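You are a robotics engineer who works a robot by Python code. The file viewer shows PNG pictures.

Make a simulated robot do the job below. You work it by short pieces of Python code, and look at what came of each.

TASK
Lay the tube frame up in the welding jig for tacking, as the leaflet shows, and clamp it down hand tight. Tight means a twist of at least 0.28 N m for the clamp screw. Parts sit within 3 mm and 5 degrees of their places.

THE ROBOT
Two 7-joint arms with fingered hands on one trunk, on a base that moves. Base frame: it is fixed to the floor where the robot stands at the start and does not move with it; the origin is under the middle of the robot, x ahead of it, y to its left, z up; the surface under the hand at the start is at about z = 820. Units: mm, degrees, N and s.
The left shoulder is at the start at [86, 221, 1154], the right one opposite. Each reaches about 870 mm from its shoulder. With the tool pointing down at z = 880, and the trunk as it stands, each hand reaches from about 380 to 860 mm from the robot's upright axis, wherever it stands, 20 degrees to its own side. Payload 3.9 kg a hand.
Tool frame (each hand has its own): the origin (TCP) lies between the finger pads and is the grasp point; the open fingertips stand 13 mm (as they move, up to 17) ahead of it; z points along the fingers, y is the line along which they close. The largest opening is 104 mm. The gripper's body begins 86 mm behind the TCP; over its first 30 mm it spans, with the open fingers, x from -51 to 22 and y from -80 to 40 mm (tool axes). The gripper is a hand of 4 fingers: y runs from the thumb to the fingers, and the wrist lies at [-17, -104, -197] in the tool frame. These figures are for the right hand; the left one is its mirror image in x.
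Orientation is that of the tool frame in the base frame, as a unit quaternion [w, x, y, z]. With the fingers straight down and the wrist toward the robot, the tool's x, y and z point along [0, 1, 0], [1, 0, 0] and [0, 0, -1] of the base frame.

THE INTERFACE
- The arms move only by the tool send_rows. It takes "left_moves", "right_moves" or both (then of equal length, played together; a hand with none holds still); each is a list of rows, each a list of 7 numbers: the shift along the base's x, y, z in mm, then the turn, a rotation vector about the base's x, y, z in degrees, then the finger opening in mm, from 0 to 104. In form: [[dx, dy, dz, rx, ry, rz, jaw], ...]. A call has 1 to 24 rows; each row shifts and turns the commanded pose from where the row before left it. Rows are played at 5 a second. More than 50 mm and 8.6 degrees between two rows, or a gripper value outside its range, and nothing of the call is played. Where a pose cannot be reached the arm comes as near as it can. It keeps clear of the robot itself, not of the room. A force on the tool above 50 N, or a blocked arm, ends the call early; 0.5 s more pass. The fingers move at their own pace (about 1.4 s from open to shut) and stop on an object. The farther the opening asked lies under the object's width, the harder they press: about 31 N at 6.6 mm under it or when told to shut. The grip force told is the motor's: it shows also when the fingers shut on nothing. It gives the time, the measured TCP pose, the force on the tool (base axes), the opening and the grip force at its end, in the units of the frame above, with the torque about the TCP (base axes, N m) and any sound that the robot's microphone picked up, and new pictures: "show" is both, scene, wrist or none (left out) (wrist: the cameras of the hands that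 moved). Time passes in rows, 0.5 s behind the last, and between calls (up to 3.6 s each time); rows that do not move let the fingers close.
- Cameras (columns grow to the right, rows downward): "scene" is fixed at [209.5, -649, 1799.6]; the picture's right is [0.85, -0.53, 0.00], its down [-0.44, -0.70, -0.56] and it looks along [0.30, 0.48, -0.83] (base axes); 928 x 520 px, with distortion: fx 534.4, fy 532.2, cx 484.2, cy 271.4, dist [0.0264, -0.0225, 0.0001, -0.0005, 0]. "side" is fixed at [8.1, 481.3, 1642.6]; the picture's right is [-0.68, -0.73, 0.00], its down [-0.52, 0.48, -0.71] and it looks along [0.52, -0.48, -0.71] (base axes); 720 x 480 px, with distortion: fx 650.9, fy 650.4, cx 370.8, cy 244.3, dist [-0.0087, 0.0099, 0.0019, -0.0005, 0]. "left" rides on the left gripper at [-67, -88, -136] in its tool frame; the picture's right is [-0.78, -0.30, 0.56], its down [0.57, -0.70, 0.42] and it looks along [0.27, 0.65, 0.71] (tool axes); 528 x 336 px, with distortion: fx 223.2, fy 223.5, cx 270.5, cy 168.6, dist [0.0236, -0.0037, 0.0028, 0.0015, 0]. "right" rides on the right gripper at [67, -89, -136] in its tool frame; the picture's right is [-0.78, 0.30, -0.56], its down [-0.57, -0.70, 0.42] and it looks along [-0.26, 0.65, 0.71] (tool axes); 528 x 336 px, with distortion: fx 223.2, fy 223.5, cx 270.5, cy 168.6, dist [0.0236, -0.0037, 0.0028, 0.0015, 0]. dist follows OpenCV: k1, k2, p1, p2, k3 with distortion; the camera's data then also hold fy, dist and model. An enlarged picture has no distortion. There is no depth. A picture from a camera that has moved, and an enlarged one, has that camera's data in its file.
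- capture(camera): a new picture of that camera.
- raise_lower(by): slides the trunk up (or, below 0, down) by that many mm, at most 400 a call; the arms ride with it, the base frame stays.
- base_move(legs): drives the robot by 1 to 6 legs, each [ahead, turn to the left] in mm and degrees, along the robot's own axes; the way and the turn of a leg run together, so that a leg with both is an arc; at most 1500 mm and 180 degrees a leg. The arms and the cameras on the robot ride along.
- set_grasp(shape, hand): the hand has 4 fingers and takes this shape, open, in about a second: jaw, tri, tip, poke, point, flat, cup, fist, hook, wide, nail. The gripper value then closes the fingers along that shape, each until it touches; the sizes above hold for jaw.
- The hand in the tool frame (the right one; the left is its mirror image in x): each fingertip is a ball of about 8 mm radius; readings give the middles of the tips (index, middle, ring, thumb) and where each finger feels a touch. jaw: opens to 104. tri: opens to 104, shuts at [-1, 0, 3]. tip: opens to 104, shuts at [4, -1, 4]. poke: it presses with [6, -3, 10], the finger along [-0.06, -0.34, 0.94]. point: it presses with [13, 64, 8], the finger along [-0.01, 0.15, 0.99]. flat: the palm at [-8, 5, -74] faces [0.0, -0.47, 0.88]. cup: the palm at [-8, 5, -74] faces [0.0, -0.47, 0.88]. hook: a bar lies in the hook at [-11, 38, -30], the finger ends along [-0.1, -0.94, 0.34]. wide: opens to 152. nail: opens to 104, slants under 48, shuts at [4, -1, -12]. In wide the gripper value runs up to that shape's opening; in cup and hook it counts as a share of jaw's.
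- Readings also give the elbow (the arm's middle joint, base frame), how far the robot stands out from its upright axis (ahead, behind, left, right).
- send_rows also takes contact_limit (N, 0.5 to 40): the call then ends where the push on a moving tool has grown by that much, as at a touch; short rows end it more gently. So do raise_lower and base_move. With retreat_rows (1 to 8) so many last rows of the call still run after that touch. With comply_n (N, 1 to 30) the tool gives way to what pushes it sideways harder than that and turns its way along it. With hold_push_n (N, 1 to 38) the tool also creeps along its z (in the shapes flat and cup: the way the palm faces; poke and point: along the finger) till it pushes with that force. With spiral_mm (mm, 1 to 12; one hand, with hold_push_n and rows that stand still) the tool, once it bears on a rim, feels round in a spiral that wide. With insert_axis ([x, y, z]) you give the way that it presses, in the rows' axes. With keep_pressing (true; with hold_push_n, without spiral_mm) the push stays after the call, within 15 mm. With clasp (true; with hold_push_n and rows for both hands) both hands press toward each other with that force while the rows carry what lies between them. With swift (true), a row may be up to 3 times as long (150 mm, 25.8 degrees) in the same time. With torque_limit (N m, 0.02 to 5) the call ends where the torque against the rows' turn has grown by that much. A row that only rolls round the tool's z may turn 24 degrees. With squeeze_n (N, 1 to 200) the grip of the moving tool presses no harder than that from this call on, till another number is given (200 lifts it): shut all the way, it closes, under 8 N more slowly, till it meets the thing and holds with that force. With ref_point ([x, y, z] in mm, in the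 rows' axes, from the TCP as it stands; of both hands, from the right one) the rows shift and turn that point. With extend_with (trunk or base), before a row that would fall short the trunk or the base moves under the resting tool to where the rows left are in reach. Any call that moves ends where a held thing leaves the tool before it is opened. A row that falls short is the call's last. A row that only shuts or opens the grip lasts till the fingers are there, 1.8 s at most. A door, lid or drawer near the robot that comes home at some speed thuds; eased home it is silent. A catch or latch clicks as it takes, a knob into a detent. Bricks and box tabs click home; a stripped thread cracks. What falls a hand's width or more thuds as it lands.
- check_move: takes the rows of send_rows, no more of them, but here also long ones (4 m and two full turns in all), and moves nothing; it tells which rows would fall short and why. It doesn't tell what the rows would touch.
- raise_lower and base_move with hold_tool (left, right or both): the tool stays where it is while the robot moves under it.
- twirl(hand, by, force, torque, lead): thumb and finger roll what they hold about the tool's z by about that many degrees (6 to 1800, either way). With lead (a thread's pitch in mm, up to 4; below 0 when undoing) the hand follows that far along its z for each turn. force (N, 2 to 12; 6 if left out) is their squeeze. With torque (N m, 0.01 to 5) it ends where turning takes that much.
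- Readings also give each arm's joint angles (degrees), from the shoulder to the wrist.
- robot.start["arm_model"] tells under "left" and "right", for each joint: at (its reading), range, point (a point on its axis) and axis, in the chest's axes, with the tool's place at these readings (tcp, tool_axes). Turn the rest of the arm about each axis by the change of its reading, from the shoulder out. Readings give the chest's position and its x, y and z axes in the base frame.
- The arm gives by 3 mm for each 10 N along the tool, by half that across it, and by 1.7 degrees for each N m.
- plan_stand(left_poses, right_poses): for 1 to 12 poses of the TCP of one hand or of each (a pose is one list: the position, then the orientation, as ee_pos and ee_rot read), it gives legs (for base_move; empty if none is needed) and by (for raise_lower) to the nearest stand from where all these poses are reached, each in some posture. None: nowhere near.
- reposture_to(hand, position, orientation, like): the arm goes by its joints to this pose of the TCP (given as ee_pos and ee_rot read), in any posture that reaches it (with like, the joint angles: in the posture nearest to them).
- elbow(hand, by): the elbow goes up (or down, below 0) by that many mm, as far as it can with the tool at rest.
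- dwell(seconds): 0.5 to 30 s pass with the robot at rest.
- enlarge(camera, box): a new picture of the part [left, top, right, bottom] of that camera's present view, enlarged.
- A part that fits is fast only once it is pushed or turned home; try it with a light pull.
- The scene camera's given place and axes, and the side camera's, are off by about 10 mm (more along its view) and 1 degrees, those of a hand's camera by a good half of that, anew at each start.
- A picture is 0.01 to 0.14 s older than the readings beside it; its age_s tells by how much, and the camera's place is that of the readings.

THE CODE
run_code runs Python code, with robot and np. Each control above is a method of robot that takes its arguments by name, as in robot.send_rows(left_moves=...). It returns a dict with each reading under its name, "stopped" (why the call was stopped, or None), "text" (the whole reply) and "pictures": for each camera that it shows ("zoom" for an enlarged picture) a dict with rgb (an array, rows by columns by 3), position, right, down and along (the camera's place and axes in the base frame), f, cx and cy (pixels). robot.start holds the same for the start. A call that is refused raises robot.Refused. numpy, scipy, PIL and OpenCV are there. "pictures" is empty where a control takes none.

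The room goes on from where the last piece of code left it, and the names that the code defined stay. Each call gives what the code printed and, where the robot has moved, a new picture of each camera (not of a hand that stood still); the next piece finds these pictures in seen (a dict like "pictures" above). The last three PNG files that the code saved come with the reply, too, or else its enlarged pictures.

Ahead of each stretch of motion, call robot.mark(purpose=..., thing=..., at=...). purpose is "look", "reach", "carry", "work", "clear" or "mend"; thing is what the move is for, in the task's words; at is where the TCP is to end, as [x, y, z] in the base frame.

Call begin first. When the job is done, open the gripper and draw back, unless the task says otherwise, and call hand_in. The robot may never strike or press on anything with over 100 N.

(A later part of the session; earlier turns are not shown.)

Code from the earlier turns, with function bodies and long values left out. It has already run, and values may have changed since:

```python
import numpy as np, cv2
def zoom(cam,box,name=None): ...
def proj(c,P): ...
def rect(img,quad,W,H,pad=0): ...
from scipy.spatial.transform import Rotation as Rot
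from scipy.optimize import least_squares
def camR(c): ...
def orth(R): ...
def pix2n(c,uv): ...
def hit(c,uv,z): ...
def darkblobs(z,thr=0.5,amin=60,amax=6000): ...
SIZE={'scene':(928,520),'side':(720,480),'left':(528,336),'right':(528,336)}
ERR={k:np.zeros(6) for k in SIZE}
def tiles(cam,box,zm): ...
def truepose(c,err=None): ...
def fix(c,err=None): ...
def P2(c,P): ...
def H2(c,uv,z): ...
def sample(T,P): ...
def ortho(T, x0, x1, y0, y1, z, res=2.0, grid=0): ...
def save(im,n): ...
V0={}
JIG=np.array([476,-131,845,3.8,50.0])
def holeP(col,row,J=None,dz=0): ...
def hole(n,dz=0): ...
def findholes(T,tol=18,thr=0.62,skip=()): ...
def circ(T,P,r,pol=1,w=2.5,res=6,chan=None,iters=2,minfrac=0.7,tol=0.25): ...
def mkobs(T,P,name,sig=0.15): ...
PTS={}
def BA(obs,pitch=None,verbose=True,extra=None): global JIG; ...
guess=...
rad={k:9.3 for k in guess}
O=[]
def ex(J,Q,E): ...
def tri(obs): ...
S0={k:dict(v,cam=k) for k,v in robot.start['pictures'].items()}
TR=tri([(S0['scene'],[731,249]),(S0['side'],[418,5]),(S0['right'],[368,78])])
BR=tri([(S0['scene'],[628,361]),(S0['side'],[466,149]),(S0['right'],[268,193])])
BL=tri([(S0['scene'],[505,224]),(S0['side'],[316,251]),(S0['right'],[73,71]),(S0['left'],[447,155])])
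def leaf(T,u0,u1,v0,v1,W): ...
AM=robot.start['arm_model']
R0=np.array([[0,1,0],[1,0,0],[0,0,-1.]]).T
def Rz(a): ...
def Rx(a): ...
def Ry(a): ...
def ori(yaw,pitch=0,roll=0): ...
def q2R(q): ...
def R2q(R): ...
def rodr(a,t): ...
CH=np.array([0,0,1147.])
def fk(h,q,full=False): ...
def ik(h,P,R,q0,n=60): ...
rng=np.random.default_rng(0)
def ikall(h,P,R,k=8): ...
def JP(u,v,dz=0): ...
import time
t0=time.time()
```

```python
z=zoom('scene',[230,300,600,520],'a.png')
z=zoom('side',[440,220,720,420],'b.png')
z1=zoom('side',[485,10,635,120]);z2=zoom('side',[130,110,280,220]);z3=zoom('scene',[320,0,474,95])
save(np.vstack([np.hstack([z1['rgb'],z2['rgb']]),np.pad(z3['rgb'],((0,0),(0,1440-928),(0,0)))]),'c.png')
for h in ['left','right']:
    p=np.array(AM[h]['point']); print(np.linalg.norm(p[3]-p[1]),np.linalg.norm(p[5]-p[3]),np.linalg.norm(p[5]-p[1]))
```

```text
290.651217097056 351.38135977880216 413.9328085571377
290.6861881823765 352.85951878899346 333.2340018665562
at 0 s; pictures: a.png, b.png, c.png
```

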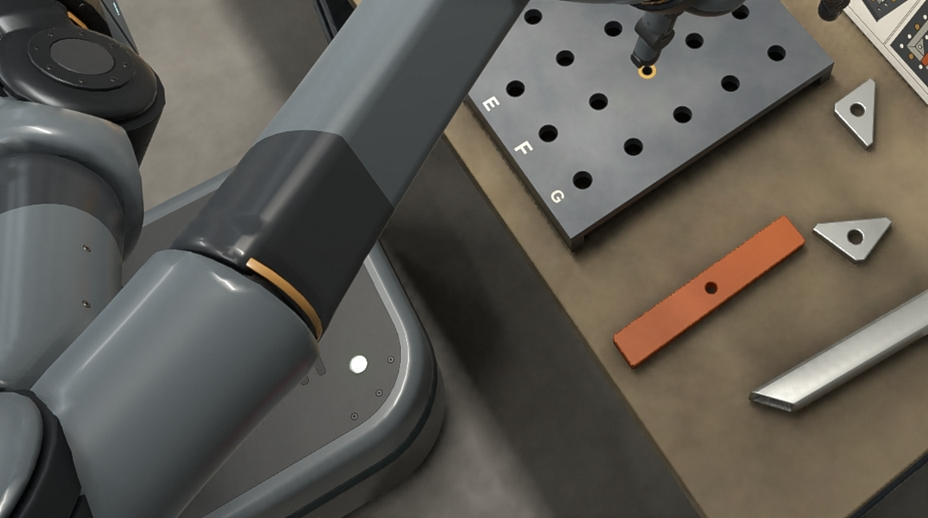

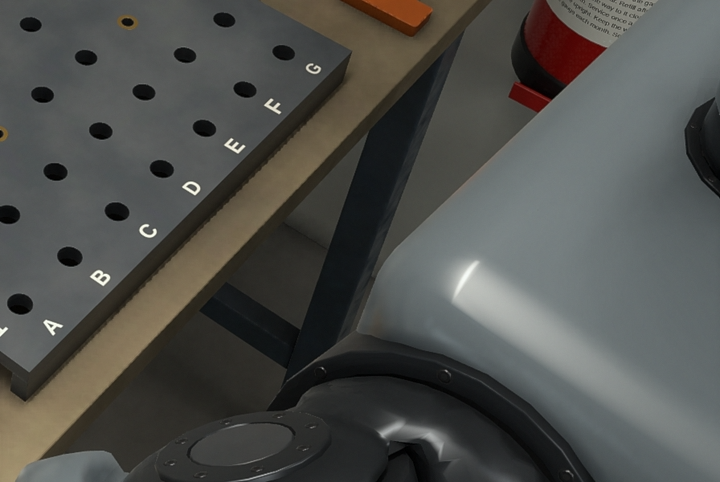

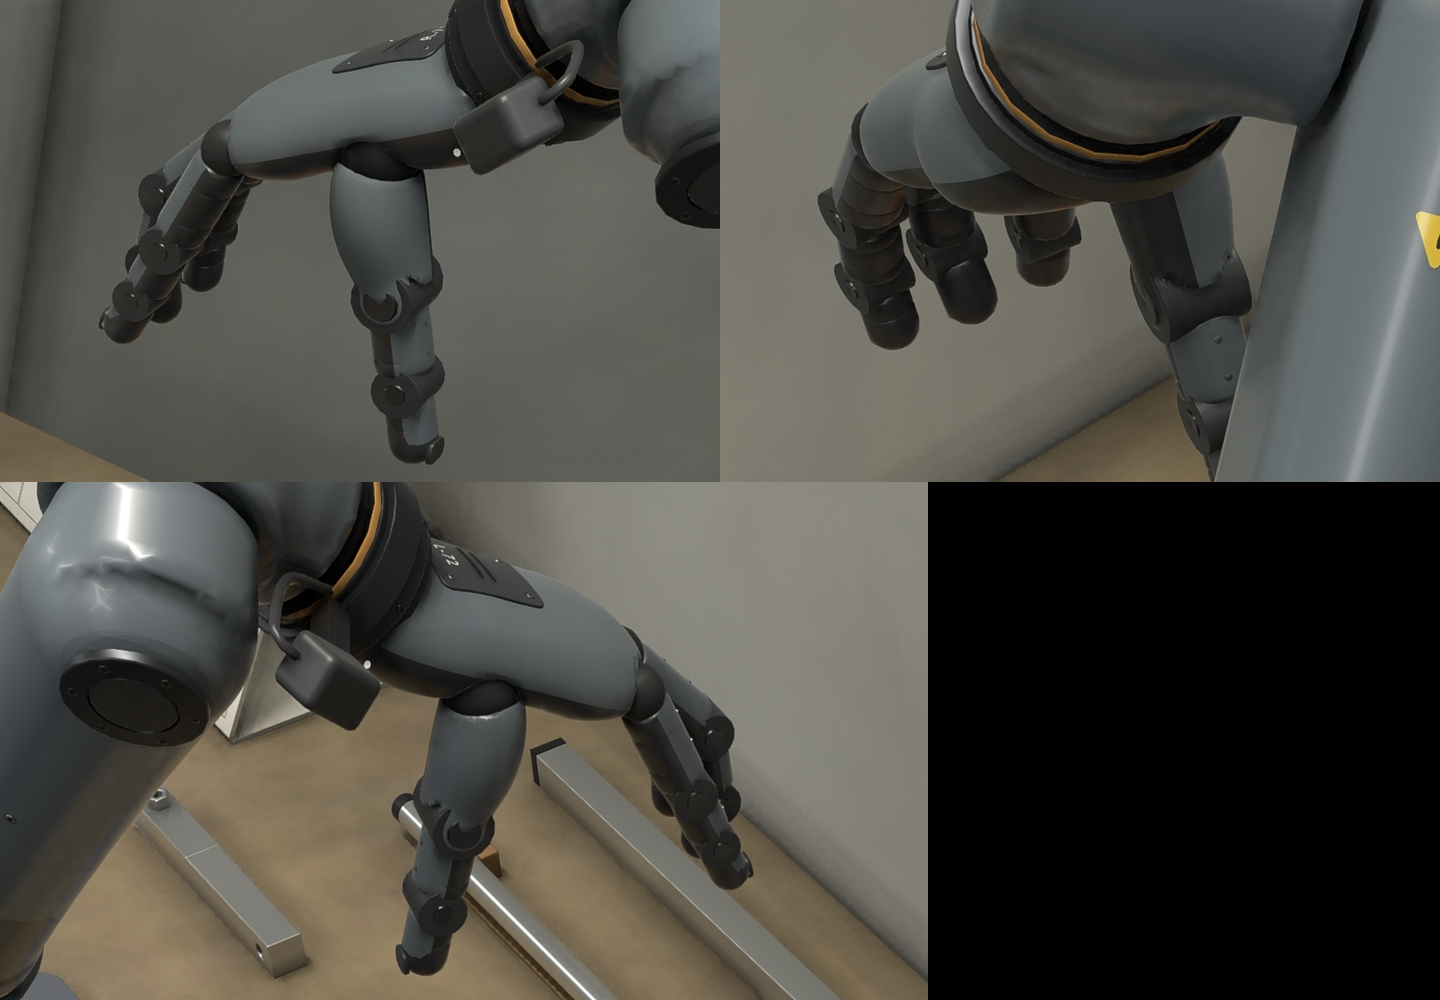

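```python
a=[ortho([S0['scene']],-400,900,-900,700,z_,0.5,100) for z_ in (200,820)]
save(np.hstack(a),'a.png')
a=[ortho([S0['side']],-400,1200,-1200,400,z_,0.5,100) for z_ in (200,820)]
save(np.hstack(a),'b.png')
ZB=821.0
def tubeV(L,w=25,h=25,m=True):
    # local: x along, y toward the outer side, z up
    s=w if m else 0
    return np.array([[-L/2,w/2],[L/2,w/2],[L/2-s,-w/2],[-L/2+s,-w/2]])
def drawpoly(im,c,poly,pose,z0,z1,col=(255,0,0),s=1):
    q=poly@Rz(pose[2])[:2,:2].T+pose[:2]
    a=P2(c,np.c_[q,np.full(len(q),z1)])*s;b=P2(c,np.c_[q,np.full(len(q),z0)])*s
    cv2.polylines(im,[np.int32(a*16)],True,col,1,cv2.LINE_AA,4)
def oshow(Ts,x0,x1,y0,y1,z,res,polys=(),grid=0,gain=1.3):
    out=[]
    for T in Ts:
        im=np.clip(ortho(T,x0,x1,y0,y1,z,res,grid)*gain,0,255).astype(np.uint8)
        for poly,pose in polys:
            q=poly@Rz(pose[2])[:2,:2].T+pose[:2]
            a=np.c_[(y1-q[:,1])*res,(x1-q[:,0])*res]
            for i in range(len(a)):
                p,pp=a[i],a[(i+1)%len(a)]; n=max(1,int(np.linalg.norm(pp-p)/5))
                for t in np.linspace(0,1,n+1): 
                    u=np.int32(np.round(p+(pp-p)*t))
                    if 0<=u[1]<im.shape[0] and 0<=u[0]<im.shape[1]: im[u[1],u[0]]=(255,0,0)
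        out.append(im)
    return out
a=oshow([V0['scene'],V0['side'],V0['left']],620,840,20,240,ZB+25,2.9,grid=20)
save(np.hstack(a),'c.png')
```

```text
at 0 s; pictures: a.png, b.png, c.png
```

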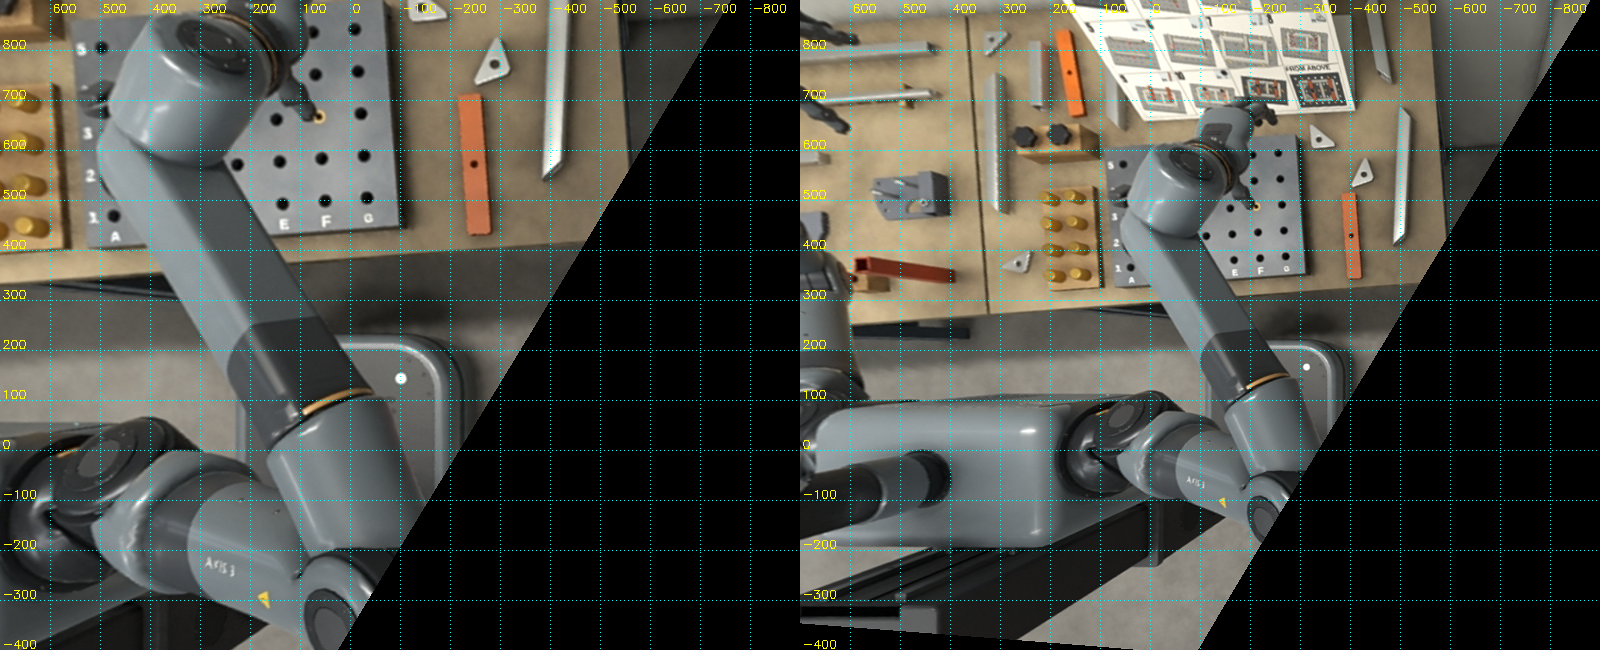

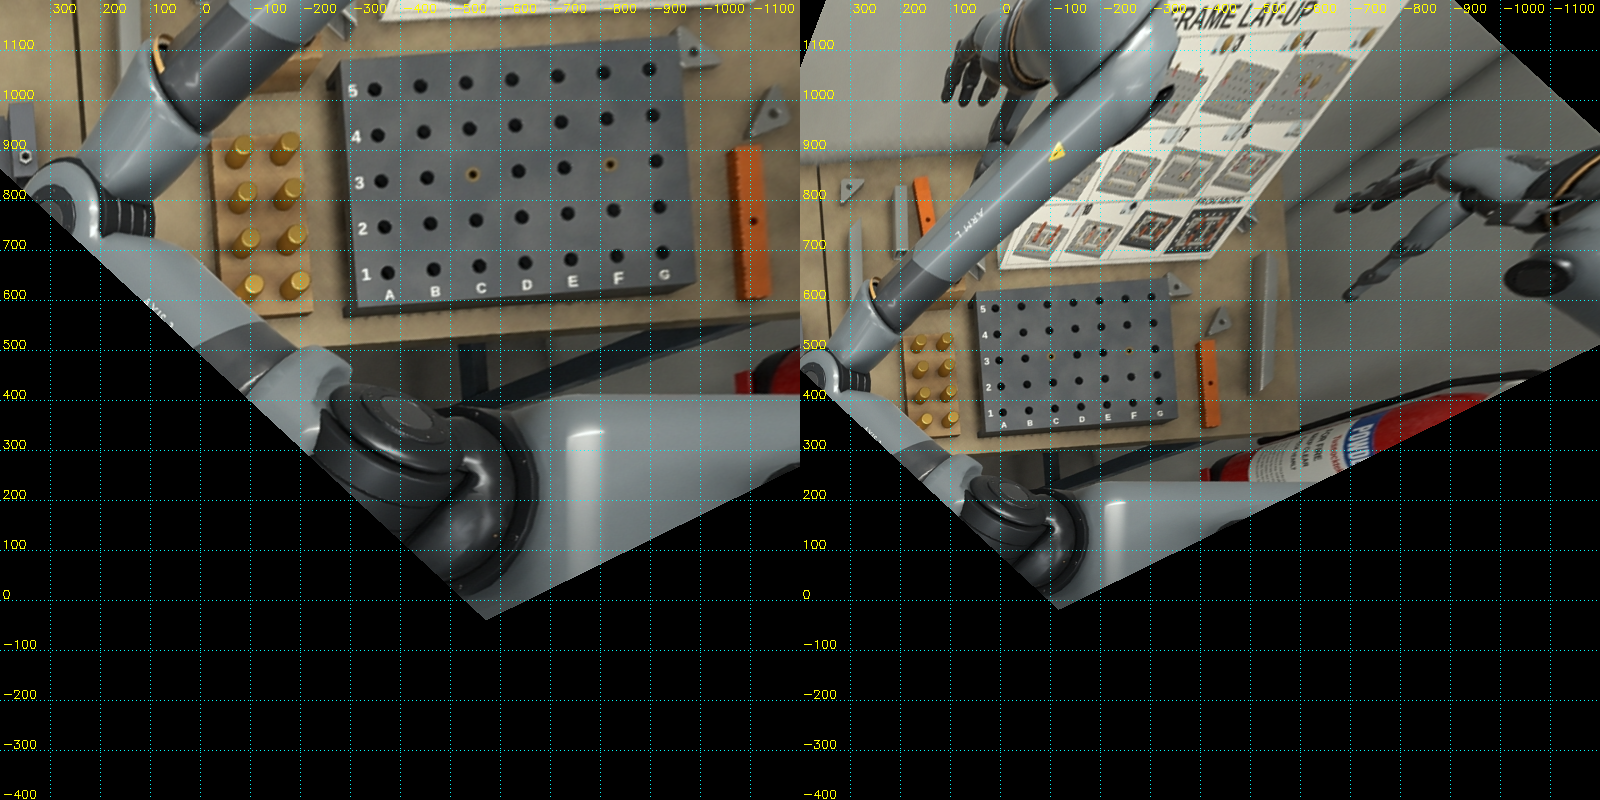

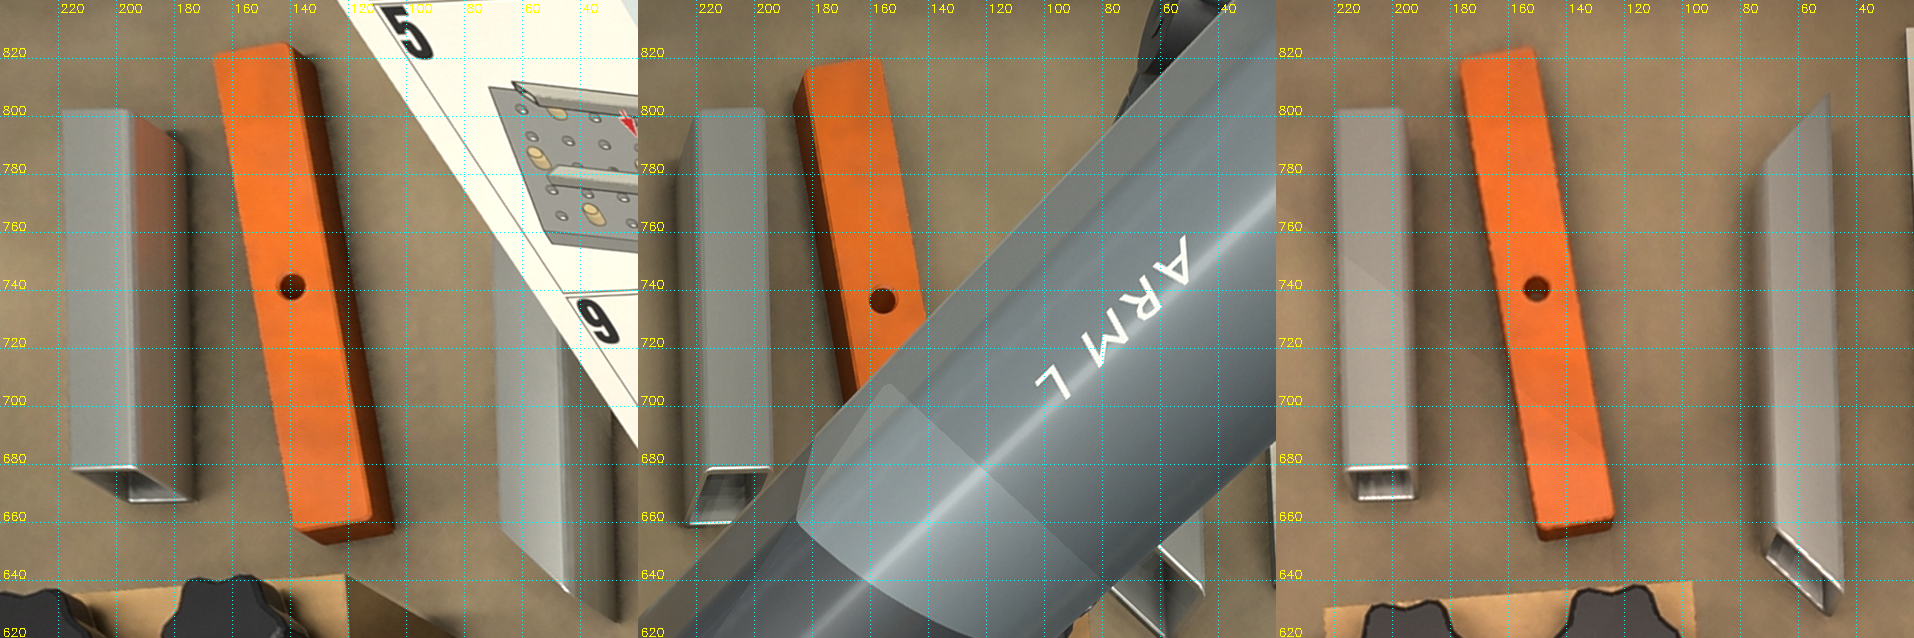

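```python
z=zoom('scene',[190,0,500,200],'a.png')
print('red foot',H2(S0['scene'],[[319,173]],821))
foot=H2(S0['scene'],[[319,171]],821)[0]
for zz in (900,950,970,1000): print(zz,P2(S0['scene'],[foot[0],foot[1],zz]))
print('table corners',H2(S0['scene'],[[775,357],[500,110],[302,203],[520,519]],821))
print('floor/wall',H2(S0['scene'],[[662,464],[710,519],[800,519],[927,458]],0))
z=zoom('side',[540,60,720,290],'b.png')
for zz in (500,600,700,800,900): print(zz,H2(S0['side'],[[660,245],[700,110]],zz))
# what check_move tells
def rv(Ra,Rb): return Rot.from_matrix(Rb@Ra.T).as_rotvec(degrees=True)
ST=dict(robot.start)
def cur(h): return np.array(ST[h+'_ee_pos'],float),q2R(ST[h+'_ee_rot'])
def chk(h,poses,jaw=40):
    p,R=cur(h); rows=[]
    for P,Rn in poses:
        rows.append(list(np.array(P)-p)+list(rv(R,Rn))+[jaw]); p,R=np.array(P,float),Rn
    r=robot.check_move(**{h+'_moves':[[float(v) for v in x] for x in rows]}); return r
r=chk('left',[([498,125,920],ori(-45)),([498,125,850],ori(-45)),([498,125,920],ori(-45)),(hole('B1',60),ori(-45)),(hole('B1',15),ori(-45))]); print(r)
```

```text
red foot [[346.13175054 393.80335663 821.        ]]
900 [[310.54071481 147.50043866]]
950 [[304.71793677 131.33584849]]
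970 [[302.27684774 124.56117103]]
1000 [[298.48705085 114.04527629]]
table corners [[ 935.09196416 -553.93036602  821.        ]
 [ 865.83041091  363.96861413  821.        ]
 [ 273.93685338  320.08717755  821.        ]
 [ 337.92453397 -540.83110694  821.        ]]
floor/wall [[ 937.46195169 -553.48637047    0.        ]
 [ 952.33604324 -754.18902633    0.        ]
 [1189.62976591 -896.97013068    0.        ]
 [1693.73824695 -987.01201446    0.        ]]
500 [[  355.15680262  -823.70609619   500.        ]
 [  580.27253185 -1467.43415723   500.        ]]
600 [[  324.67165673  -708.72574878   600.        ]
 [  529.95460099 -1295.74111251   600.        ]]
700 [[  294.18651084  -593.74540138   700.        ]
 [  479.63667013 -1124.0480678    700.        ]]
800 [[ 263.70136494 -478.76505397  800.        ]
 [ 429.31873927 -952.35502308  800.        ]]
900 [[ 233.21621905 -363.78470656  900.        ]
 [ 379.00080841 -780.66197837  900.        ]]
{'stopped': None, 'text': 'every row is in reach\nleft fingertips at the last pose, as now bent (base frame): [[397.0, -85.0, 865.0], [414.0, -69.0, 864.0], [431.0, -52.0, 868.0], [321.0, 8.0, 867.0]]', 'every row is in reach': '', 'left fingertips at the last pose, as now bent (base frame)': [[397.0, -85.0, 865.0], [414.0, -69.0, 864.0], [431.0, -52.0, 868.0], [321.0, 8.0, 867.0]], 'pictures': {}}
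at 0 s; pictures: scene, side, a.png, b.png
```

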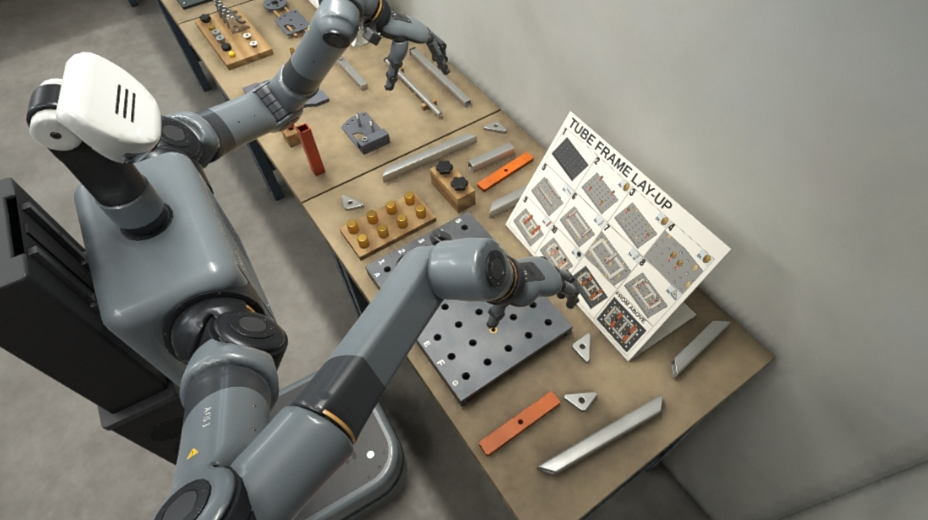

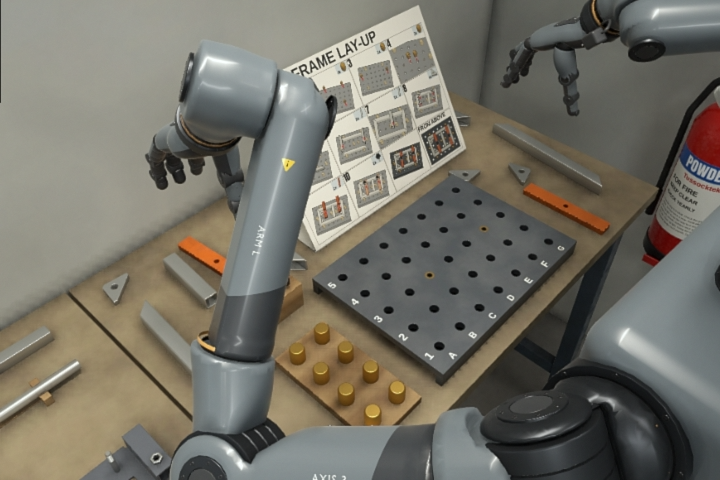

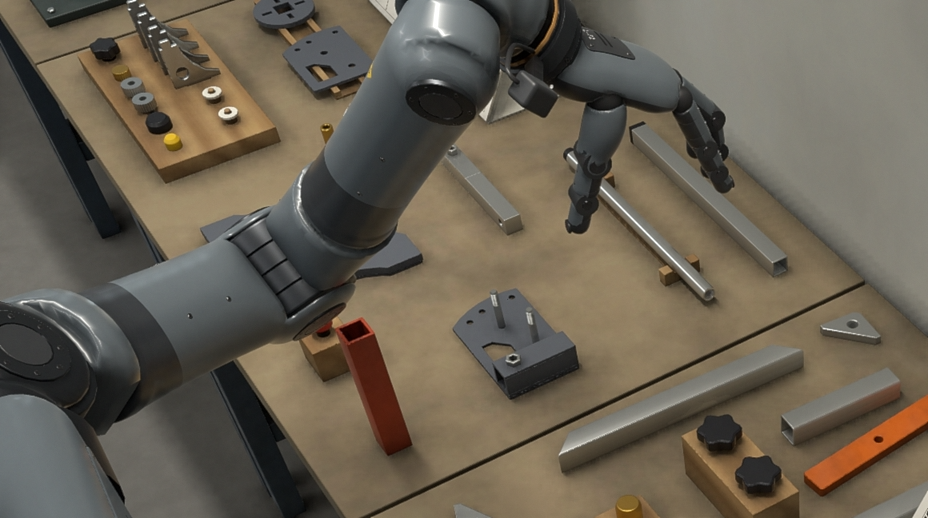

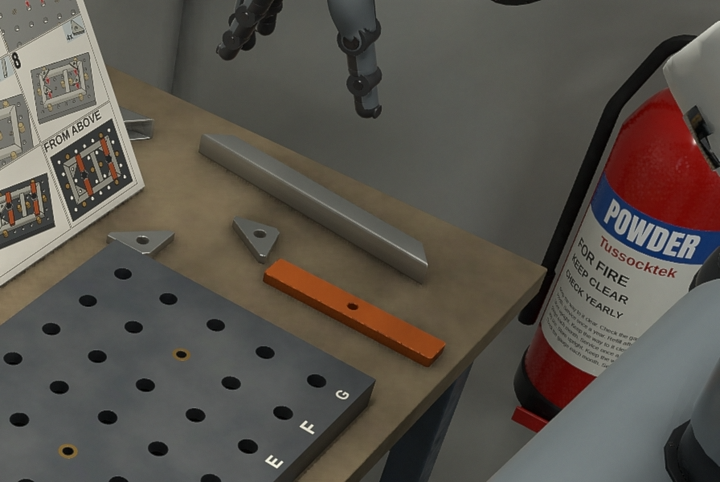

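```python
for h,name,P,yaw in [('left','pa4',[498,125,920],-45),('left','pa4',[498,125,850],-45),('left','pa1',[348,114,850],-45),('left','pa1',[348,114,850],-70),('left','B1',hole('B1',15),-45),('left','F1',hole('F1',15),-45),('left','F5',hole('F5',15),-45),('left','G3',hole('G3',15),-45),('left','A',JP(0,125,14),94),('left','nearL',JP(-75,0,14),4),('right','nearL',JP(-75,0,14),4),('right','longR',[545,-505,835],-92),('right','longR',[545,-505,835],88)]:
    o=ikall(h,P,ori(yaw),14); print(h,name,yaw); last=[]
    for m,q in o:
        if any(np.abs(q-l).max()<15 for l in last): continue
        last.append(q); print('   m%d'%m,np.round(q).astype(int),'elbow',np.round(fk(h,q,True)[2][3]).astype(int))
```

```text
left pa4 -45
   m14 [  18   21    2  115 -135   97  158] elbow [193 323 901]
   m13 [ 18  33 -17 131  46 -91   3] elbow [189 368 923]
   m10 [ 36  72 -42 134  64 -58  22] elbow [ 207  477 1091]
   m9 [ 102   84 -116  135   64  -27   40] elbow [ 228  455 1262]
   m6 [ 121   75 -140  115  -58   15  166] elbow [ 245  417 1312]
left pa4 -45
   m19 [  8  14 -14 125  30 -92 -14] elbow [142 284 871]
   m19 [  10   22   -1  112 -137   87  153] elbow [154 326 888]
   m16 [ 15  47 -29 128  47 -71   8] elbow [169 420 955]
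   m14 [ 31  68 -49 129  53 -52  22] elbow [ 200  471 1060]
   m13 [ 70  80 -94 130  50 -31  41] elbow [ 237  468 1180]
   m13 [ 55  78 -76 130  53 -38  34] elbow [ 225  476 1142]
left pa1 -45
   m2 [  72   91  -91  141 -124   34 -143] elbow [ 191  487 1208]
   m1 [-52 142  17 143 -14 -19 116] elbow [ 207  418 1303]
left pa1 -70
   m13 [ 20  82 -40 131 -93  44 154] elbow [ 147  502 1106]
   m12 [  88   90 -116  132  -80   20  151] elbow [ 201  478 1229]
   m12 [ 52  91 -76 132 -87  31 154] elbow [ 176  496 1176]
   m6 [-59 137  25 134 -14   3  92] elbow [ 200  436 1283]
left B1 -45
   m13 [  66   54  -72  130 -130   62 -129] elbow [ 320  390 1115]
   m10 [ -9  -6 -49 134  -9 -95  -7] elbow [ 46 168 863]
   m7 [  3  10 -51 137   3 -94  11] elbow [105 251 860]
left F1 -45
   m37 [  95   15  -86   94 -122   56 -113] elbow [ 377  169 1180]
   m34 [ 66  12 -81 109  31 -76  67] elbow [ 350  199 1034]
   m32 [ 118   12 -113  111   46  -40  109] elbow [ 346  129 1278]
   m28 [ 51   5 -73 107  21 -83  54] elbow [305 187 967]
   m20 [  63    9  -63   97 -143   77 -135] elbow [ 346  192 1026]
left F5 -45
   m37 [  96   15 -101   79   67  -37   57] elbow [ 377  168 1180]
   m23 [ 59   1 -56  73  34 -67  28] elbow [ 329  156 1008]
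   m10 [ 129   -7 -137   75  133   -6   40] elbow [ 298   41 1278]
   m3 [ 122    1 -143   69   11    9  153] elbow [ 331   82 1266]
   m0 [ 134  -17 -147   61 -158  -15  -15] elbow [ 268    2 1262]
left G3 -45
   m29 [  92    7  -84   66 -112   49 -137] elbow [ 369  136 1154]
   m22 [ 62  -1 -68  83  32 -70  47] elbow [ 330  144 1015]
left A 94
   m21 [ 108   18 -112   78  -71   93  -17] elbow [ 368  172 1242]
   m6 [ 136    0 -130   94  144  -69  166] elbow [ 284   57 1323]
left nearL 4
   m31 [ 131    9 -113  100  -95   56  -56] elbow [ 305   94 1328]
   m30 [  98   18  -90  102 -121   85  -66] elbow [ 377  179 1202]
   m22 [ 89  20 -96 120  48 -93 128] elbow [ 380  204 1154]
   m9 [  13  -13  -62  104  -31 -106   59] elbow [143 129 881]
   m1 [  43    6  -73  112    6 -113   90] elbow [281 202 940]
right nearL 4
   m2 [ 103   77 -113  141 -134   59  -82] elbow [ 258 -432 1267]
   m2 [-18  -8 -33 141 -24 -92   7] elbow [   9 -167  868]
   m2 [  32   75  -41  141 -138   77 -112] elbow [ 191 -485 1092]
   m1 [ -59  146   53  134 -126   49  -79] elbow [ 232 -395 1303]
right longR -92
   m36 [  81   82 -110  100   65  -76  135] elbow [ 233 -467 1206]
   m27 [  51   79  -61   80 -125   87  -72] elbow [ 217 -480 1142]
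   m23 [ 42  79 -60  98  51 -91 126] elbow [ 202 -485 1119]
   m21 [ 35  -1  37  79 -52 -90  60] elbow [ 263 -215  924]
   m21 [  32    0   45   97  131   93 -138] elbow [ 248 -230  913]
   m17 [  99   -6  130   99   74   35 -151] elbow [ 365 -121 1168]
   m11 [  87  -11  120   78 -113  -46   54] elbow [ 356 -115 1106]
right longR 88
   m27 [  66   68 -116   31   -9   87   49] elbow [ 270 -445 1131]
   m26 [  57   70  -64   45  130  -89 -106] elbow [ 258 -453 1128]
   m25 [ 60  67 -99  28 -22  90  51] elbow [ 266 -446 1115]
   m21 [ 54  65 -76  24 -40  93  54] elbow [ 264 -443 1098]
   m20 [  46   65  -36   48  111  -95 -101] elbow [ 248 -454 1092]
   m18 [ 49  62 -52  21 -61  97  56] elbow [ 266 -437 1084]
   m9 [ 78  33 129  49  97 106  24] elbow [ 351 -338 1121]
at 0 s; pictures: none, as the robot has not moved
```

```python
LOG=[]
def upd(r,pr=True):
    global ST
    for k,v in r.items():
        if k not in('pictures',): ST[k]=v
    LOG.append({k:v for k,v in r.items() if k!='pictures'})
    return r
def brief(h,r=None):
    p,R=cur(h); e=Rot.from_matrix(R@R0.T).as_euler('ZYX',degrees=True)
    print(h,'t%.1f'%ST['time_s'],np.round(p,1),'ypr',np.round(e,1),'F',ST[h+'_ft_force'],'T',ST[h+'_wrist_torque'],'gap',ST[h+'_finger_gap'],'gf',ST[h+'_grasp_force'],'q',np.round(ST[h+'_joint angles']).astype(int),'elb',np.round(ST[h+'_elbow']).astype(int),'| stop:',ST.get('stopped'))
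P=np.array([497.7,125.1,925]); R=ori(-50)
robot.mark(purpose='reach',thing='locating pin',at=[497.7,125.1,853])
r=upd(robot.set_grasp(shape='tri',hand='left')); print(r['text'])
q,e,m=ik('left',P,R,[75,80,-90,133,62,-38,35]); print(q,e,m,fk('left',q,True)[2][3])
```

```text
time_s: 0.9
left_ee_pos: [565.7, 218.5, 1132.5]
left_ee_rot: [0.0, 0.707, 0.707, 0.0]
left_ft_force: [-0.7, -0.7, 0.8]
left_wrist_torque: [0.01, 0.02, 0.0]
left_finger_gap: 103.8
left_grasp_force: 0.0
left_shape: tri
left_fingertips: [[-12.2, 58.8, 2.6], [10.9, 60.6, 4.7], [29.4, -8.0, -49.2], [-0.3, -59.9, 1.8]]
left_joint angles: [49.7, 44.0, -10.1, 118.7, 47.1, -115.2, 41.6]
left_elbow: [303.7, 383.3, 1051.8]
right_ee_pos: [477.0, -316.2, 1085.7]
right_ee_rot: [0.0, 0.707, 0.707, 0.001]
right_ft_force: [-0.6, -0.4, 0.4]
right_wrist_torque: [-0.01, -0.04, -0.03]
right_finger_gap: 103.4
right_grasp_force: 0.1
right_shape: jaw
right_fingertips: [[11.8, 59.1, 2.7], [-11.3, 60.4, 4.2], [-35.6, 58.8, 0.3], [-0.6, -60.1, 1.7]]
right_joint angles: [49.5, 124.6, -36.7, 139.4, 94.9, -52.0, 47.8]
right_elbow: [48.7, -470.8, 1297.6]
trunk travel left (down, up): [-600.0, 340.0]
robot x, y, heading: [0.5, 1.9, -0.1]
stands out: [643.0, 235.0, 462.0, 552.0]
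chest position: [-0.6, 1.6, 1146.9]
chest axes: [[1.0, 0.0, -0.0001], [0.0, 1.0, 0.0], [0.0001, 0.0, 1.0]]
[ 74.57066006  85.59244992 -82.9190226  134.1434352   74.20339519
 -37.82741637  22.69008632] 0.014598687318114518 9.856564796025538 [ 219.70691486  474.59887231 1206.98293591]
at 1 s; pictures: scene, side
```

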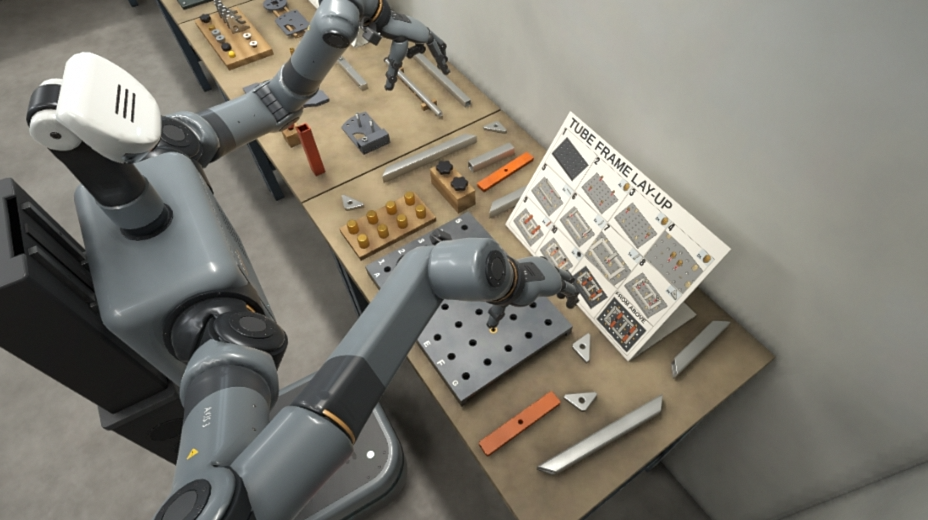

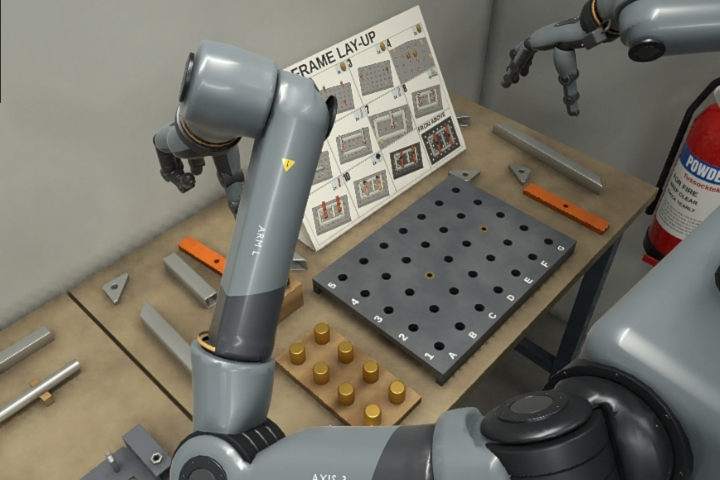

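```python
P=np.array([500,128,985.]); R=ori(-50)
q,e,m=ik('left',P,R,[75,80,-85,133,70,-40,25]); print(q,e,m,fk('left',q,True)[2][3])
r=upd(robot.reposture_to(hand='left',position=P.tolist(),orientation=R2q(R),like=q.tolist())); brief('left'); print(r['chest position'])
```

```text
[ 77.7092629   88.52183245 -74.40531532 134.43990479  87.36436917
 -44.41510608  17.42444172] 0.016833748876971255 9.560095213286871 [ 208.62094617  476.49230528 1223.8154396 ]
left t3.1 [500.3 128.5 984. ] ypr [-49.9  -0.    0.1] F [-0.1, 0.8, 0.4] T [-0.03, 0.02, -0.01] gap 103.7 gf 0.0 q [ 75  88 -72 135  87 -45  18] elb [ 208  477 1221] | stop: None
[-0.6, 1.5, 1146.4]
at 3 s; pictures: scene, left, side
```

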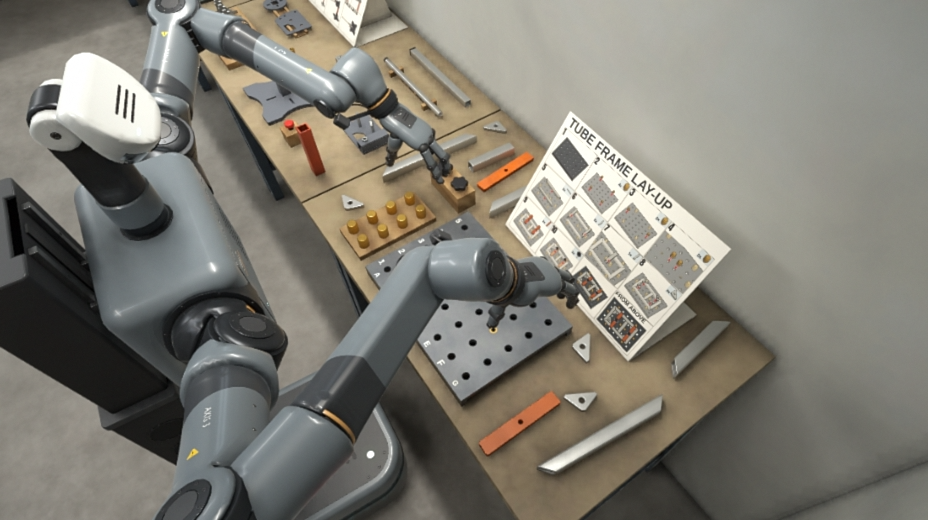

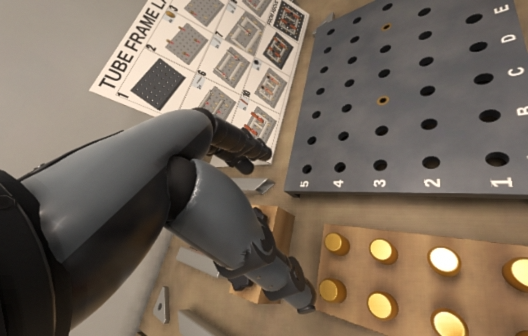

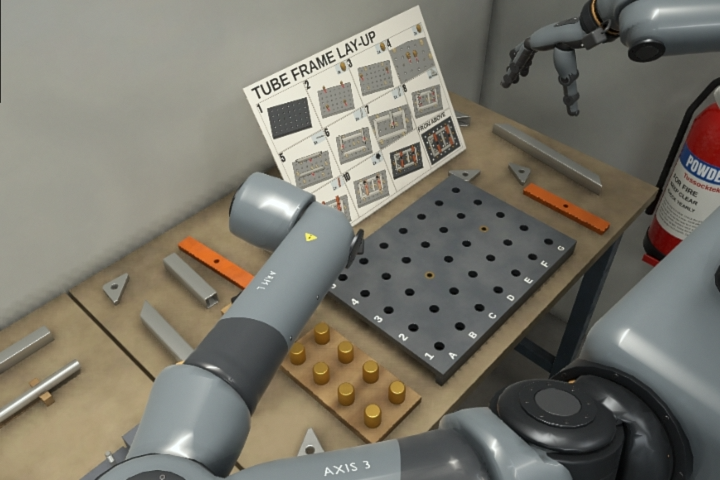

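```python
VIEWN=[0]
def newview(cam,box=None,zm=2.5):
    T=tiles(cam,box or [0,0,*SIZE[cam]],zm); VIEWN[0]+=1
    for t in T: t['view']=VIEWN[0]
    return T
def addobs(T,holes=True,pts=(),skip=(),verbose=True):
    o=[]
    if holes:
        for cn in 'ABCDEFG':
            for r_ in range(1,6):
                n=cn+str(r_)
                if n in('C3','F3') or n in skip: continue
                c=circ(T,hole(n),7.9,1,w=4,iters=3,minfrac=0.85)
                if c and abs(c[1]-7.9)<0.5: o.append(mkobs(T,c[0],n,0.1)); o[-1]['d']=c[0]-hole(n)
    for n in pts:
        c=circ(T,PTS[n],rad[n],0,w=2.8,minfrac=0.6,iters=3)
        if c and abs(c[1]-rad[n])<0.8: o.append(mkobs(T,c[0],n,0.3 if n[0]=='p' else 0.2)); o[-1]['d']=c[0]-PTS[n]
    if verbose: print(T[0]['cam'],len(o),' '.join('%s(%.1f,%.1f)'%(x['id'],*x['d'][:2]) for x in o))
    return o
VERR={}
def truepose(c,err=None):
    e=ERR[c['cam']] if err is None else err
    if c['cam'] in('left','right'): e=e+VERR.get((c['cam'],c.get('view',0)),0)
    R=orth(camR(c)); return R@Rot.from_rotvec(e[:3]).as_matrix(), np.array(c['position'])+R@e[3:]
def BA(obs,pitch=50,verbose=True,extra=None,sv=(0.07,0.35)):
    global JIG
    cams=list(ERR); names=sorted(set(o['id'] for o in obs if not(len(o['id'])==2 and o['id'][0] in 'ABCDEFG')))
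    views=sorted(set((o['c']['cam'],o['c'].get('view',0)) for o in obs if o['c']['cam'] in('left','right')))
    nv=len(views)
    x0=np.r_[np.concatenate([ERR[k] for k in cams]),JIG,np.concatenate([VERR.get(v,np.zeros(6)) for v in views]),np.concatenate([PTS[n] for n in names]) if names else []]
    Rr=np.array([orth(camR(o['c'])) for o in obs]); p0=np.array([o['c']['position'] for o in obs]); ci=np.array([cams.index(o['c']['cam']) for o in obs])
    vi=np.array([views.index((o['c']['cam'],o['c'].get('view',0))) if o['c']['cam'] in('left','right') else nv for o in obs])
    N=np.array([o['n'] for o in obs]); S=np.array([o['sig'] for o in obs])
    ish=np.array([o['id'] not in names for o in obs]); pi=np.array([names.index(o['id']) if o['id'] in names else 0 for o in obs])
    uv=np.array([[int(o['id'][1])-3,3-'ABCDEFG'.index(o['id'][0])] if h else [0,0] for o,h in zip(obs,ish)],float)
    def res(x,raw=False):
        E=x[:24].reshape(4,6); J=x[24:29]; VE=np.vstack([x[29:29+6*nv].reshape(-1,6),np.zeros(6)]); QQ=x[29+6*nv:].reshape(-1,3); Q=dict(zip(names,QQ))
        P=np.where(ish[:,None],np.c_[J[:2]+J[4]*uv@Rz(J[3])[:2,:2].T,np.full(len(uv),J[2])],QQ[pi])
        EE=E[ci]+VE[vi]
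        dR=Rot.from_rotvec(EE[:,:3]).as_matrix()
        q=np.einsum('nji,nj->ni',Rr,P-p0)-EE[:,3:]; q=np.einsum('nji,nj->ni',dR,q)
        r=(q[:,:2]/q[:,2:]-N)*q[:,2:]
        if raw: return r
        r=r/S[:,None]; r=np.sign(r)*np.sqrt(2*(np.sqrt(1+r*r/4)-1)*4+1e-12)
        pr=[]
        for k,e in zip(cams,E):
            s=1 if k in('scene','side') else 0.55
            pr+=list(e[:3]/np.radians(0.7*s))+list(e[3:]/(np.array([6,6,10])*s))
        pr+=list((VE[:-1,:3]/np.radians(sv[0])).ravel())+list((VE[:-1,3:]/sv[1]).ravel())
        if pitch: pr.append((J[4]-pitch)/0.005)
        if extra: pr+=list(extra(J,Q,E))
        return np.r_[r.ravel(),pr]
    f=least_squares(res,x0,x_scale='jac',max_nfev=30)
    x=f.x
    for k,e in zip(cams,x[:24].reshape(4,6)): ERR[k]=e.copy()
    JIG=x[24:29].copy()
    for v,e in zip(views,x[29:29+6*nv].reshape(-1,6)): VERR[v]=e.copy()
    for n,q in zip(names,x[29+6*nv:].reshape(-1,3)): PTS[n]=q.copy()
    r=res(x,True); sd=np.sqrt(np.diag(np.linalg.pinv(f.jac.T@f.jac)))
    if verbose:
        print('JIG',np.round(JIG,2),'sd',np.round(sd[24:29],2))
        for i,k in enumerate(cams): print(k,np.round(np.degrees(ERR[k][:3]),2),np.round(ERR[k][3:],1),'rms',np.round(np.sqrt((r[ci==i]**2).mean()),2) if (ci==i).any() else None,(ci==i).sum())
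        for v in views[-8:]: print(' ',v,np.round(np.degrees(VERR[v][:3]),2),np.round(VERR[v][3:],1))
    return r
T=newview('left',[250,0,528,336],3)
pins=['pa1','pa2','pa3','pa4','pb1','pb2','pb3','pb4']
O+=addobs(T,pts=pins+['gl_far'])
Ts=tiles('side',[280,400,400,480],6)
O+=addobs(Ts,holes=False,pts=['gl_near','pb1'])
r=BA(O,extra=ex)
for n in PTS: print(n,np.round(PTS[n],1))
```

```text
left 32 A1(-4.8,-0.7) A2(-4.8,-0.7) A3(-4.8,-0.7) A4(-4.8,-0.7) B1(-4.8,-0.9) B2(-4.8,-0.9) B3(-4.7,-0.8) B4(-4.6,-0.8) B5(-4.6,-0.8) C1(-4.8,-1.0) C2(-4.7,-1.0) C4(-4.5,-1.0) C5(-4.5,-0.9) D1(-4.7,-1.4) D2(-4.6,-1.3) D3(-4.5,-1.3) D4(-4.5,-1.2) D5(-4.4,-1.2) E1(-4.7,-1.7) E2(-4.6,-1.6) E3(-4.5,-1.6) E4(-4.3,-1.6) E5(-4.2,-1.5) F2(-4.5,-2.0) F4(-4.2,-2.0) F5(-4.1,-1.9) G3(-4.3,-2.6) G4(-4.1,-2.5) G5(-3.9,-2.4) pa3(-5.0,-0.5) pa4(-5.2,-0.5) pb3(-5.3,-0.8)
side 2 gl_near(0.0,-0.2) pb1(-0.1,-0.0)
JIG [ 468.45 -123.19  853.91    4.29   50.  ] sd [1.42 0.8  2.58 0.18 0.  ]
scene [-0.23 -0.41 -0.68] [-9.9 -2.1 -0.3] rms 0.08 22
side [ 0.21 -0.19 -0.34] [-0.4  8.   1.8] rms 0.06 44
left [-0.3  -0.14  0.08] [-3.4  0.9 -3.9] rms 0.04 38
right [-0.29 -0.57 -0.05] [-2.7 -1.3  0.4] rms 0.04 12
  ('left', 0) [-0.    0.   -0.01] [ 0.  -0.  -0.2]
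  ('left', 1) [-0.01 -0.01  0.01] [-0.1  0.   0.1]
  ('right', 0) [-0.01 -0.02 -0.  ] [-0. -0.  0.]
pa1 [344.8 118.3 863.8]
pa2 [394.7 121.8 863.8]
pa3 [444.7 125.7 863.8]
pa4 [494.6 129.4 863.8]
pb1 [341.1 168.2 863.8]
pb2 [391.2 171.8 863.8]
pb3 [441.1 175.6 863.8]
pb4 [490.9 179.3 863.8]
gl_far [811.7 310.1 831.8]
gl_near [368.3 256.5 831.8]
gr_far [ 615.8 -336.7  831.8]
gr_near [ 546.9 -425.9  831.8]
sl [745.5 155.1 833.3]
sr [ 424.9 -401.5  833.3]
at 3 s; pictures: 127_zoom.png, 128_zoom.png, 129_zoom.png
```

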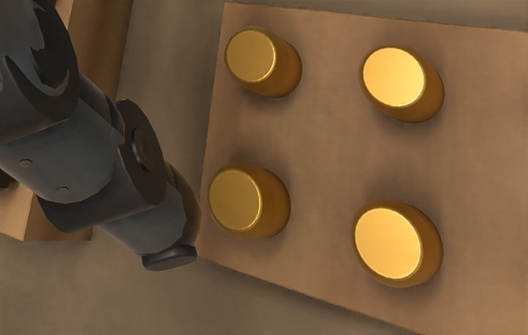

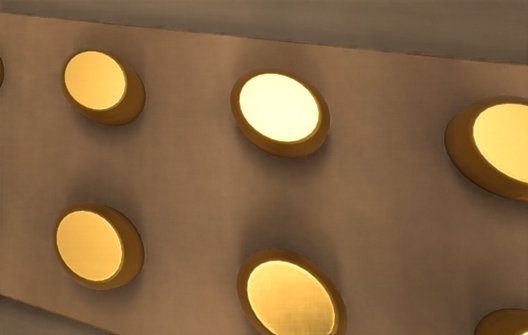

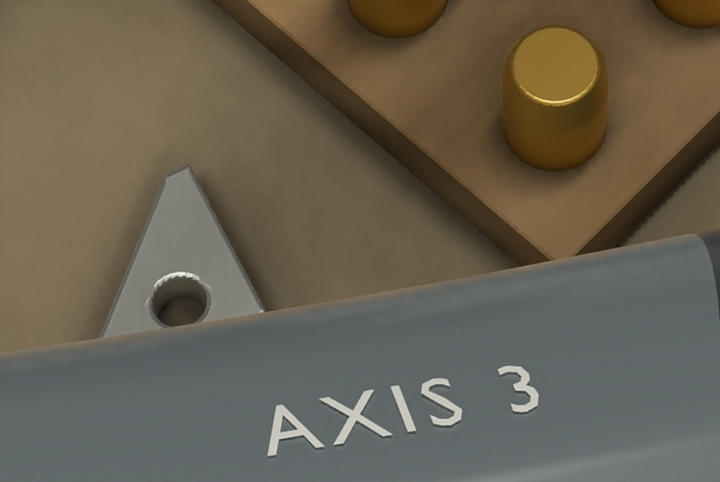

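```python
from scipy.spatial.transform import Slerp
def dense(h,wps,start=None,rc=25):
    """wps: list of (P,R,jaw) ; R may be None (keep). returns dense samples with rounded corners"""
    p,R=start[:2] if start else cur(h); j=start[2] if start else JAW[h]
    Ps=[np.array(p,float)];Rs=[R];Js=[j]
    for P,Rn,jw in wps:
        Ps.append(np.array(P,float));Rs.append(Rs[-1] if Rn is None else Rn);Js.append(Js[-1] if jw is None else jw)
    Ps=np.array(Ps); n=len(Ps)-1
    seg=np.linalg.norm(np.diff(Ps,axis=0),axis=1)
    t=np.linspace(0,n,200*n+1); X=np.c_[[np.interp(t,range(n+1),Ps[:,k]) for k in range(3)]].T
    for i in range(1,n):
        if seg[i-1]<1e-3 or seg[i]<1e-3: continue
        a=min(rc,seg[i-1]*0.45)/seg[i-1]; b=min(rc,seg[i]*0.45)/seg[i]
        m=(t>i-a)&(t<i+b); s=np.where(t[m]<i,(t[m]-i+a)/a*0.5,0.5+(t[m]-i)/b*0.5)[:,None]
        A=Ps[i]+(Ps[i-1]-Ps[i])*a;B=Ps[i]+(Ps[i+1]-Ps[i])*b
        X[m]=(1-s)**2*A+2*s*(1-s)*Ps[i]+s*s*B
    sl=Slerp(range(n+1),Rot.from_matrix(np.array(Rs)))
    return t,X,sl,np.interp(t,range(n+1),Js)
def plan(h,wps,v=42,w=7.6,n=None,start=None,rc=25,ease=True):
    t,X,sl,Jw=dense(h,wps,start,rc); RR=sl(t)
    dp=np.linalg.norm(np.diff(X,axis=0),axis=1); da=np.degrees((RR[1:]*RR[:-1].inv()).magnitude())
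    c=np.r_[0,np.cumsum(np.maximum(np.maximum(dp/v,da/w),np.abs(np.diff(Jw))/16)+1e-9)]
    tot=c[-1]
    def prof(n):
        k=np.ones(n)
        if ease and n>=3: k[0]=0.5;k[-1]=0.35
        if ease and n>=5: k[-2]=0.75
        return k
    if n is None:
        n=1
        while prof(n).sum()<tot: n+=1
    k=prof(n); s=np.r_[0,np.cumsum(k)]/k.sum()*tot
    ti=np.clip(np.interp(s,c,t),0,t[-1]); Pi=np.c_[[np.interp(ti,t,X[:,a]) for a in range(3)]].T; Ri=sl(ti); Ji=np.interp(ti,t,Jw)
    rows=np.c_[np.diff(Pi,axis=0),(Ri[1:]*Ri[:-1].inv()).as_rotvec(degrees=True),Ji[1:]]
    return rows
JAW={'left':104.,'right':104.}
def L(rows): return [[round(float(v),3) for v in r] for r in rows]
def send(h,rows,**kw):
    rows=np.array(rows,float)
    for i in range(0,len(rows),24):
        r=upd(robot.send_rows(**{h+'_moves':L(rows[i:i+24])},**kw)); JAW[h]=float(rows[i:i+24][-1,6])
        if r['stopped']: break
    return r
def check(h,rows):
    r=robot.check_move(**{h+'_moves':L(rows)}); return r['text'].split('\n')[0] if r['text'].startswith('every') else r['text']
def go(h,wps,v=42,w=7.6,rc=25,pr=True,force=False,**kw):
    rows=plan(h,wps,v,w,rc=rc)
    c=check(h,rows[:24])
    if not c.startswith('every') and not force: print('NOT MOVED:',c); raise RuntimeError('unreachable')
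    r=send(h,rows,**kw)
    if pr: brief(h)
    if r['stopped']: print(r['text'])
    return r
def both(wl,wr,**kw):
    n=max(len(plan('left',wl)),len(plan('right',wr)))
    a=plan('left',wl,n=n);b=plan('right',wr,n=n)
    c=robot.check_move(left_moves=L(a),right_moves=L(b))['text']
    if not c.startswith('every'): print(c); raise RuntimeError('unreachable')
    r=upd(robot.send_rows(left_moves=L(a),right_moves=L(b),**kw)); JAW['left']=a[-1,6];JAW['right']=b[-1,6]
    brief('left');brief('right'); return r
robot.mark(purpose='reach',thing='locating pin',at=[494.6,129.4,852])
R=ori(-50); p=PTS['pa4']
r=both([([p[0],p[1],885],R,38)],[([545,-497,985],ori(88),60)])
print(r['left_fingertips'],r['right_fingertips'],r['chest position'])
```

```text
left t6.2 [496.7 128.  886. ] ypr [-50.3   0.    0. ] F [0.8, 0.1, 0.0] T [-0.02, 0.02, 0.01] gap 37.5 gf 0.1 q [ 63  83 -78 133  67 -37  23] elb [ 220  478 1176] | stop: None
right t6.2 [ 543.2 -496.9  984.3] ypr [87.7  0.   0. ] F [-0.5, -0.1, 0.6] T [-0.01, -0.04, -0.03] gap 61.1 gf 0.0 q [  61   80  -50   58  126 -100  -90] elb [ 231 -472 1174] | stop: None
[[-8.8, 27.4, 3.6], [11.7, 25.8, 4.2], [29.5, -6.9, -53.9], [0.2, -26.9, 3.0]] [[10.2, 38.1, 3.6], [-11.6, 38.3, 4.2], [-32.7, 37.9, -0.2], [0.5, -38.0, 3.0]] [-0.7, 1.5, 1146.5]
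at 6 s; pictures: scene, right, left, side
```

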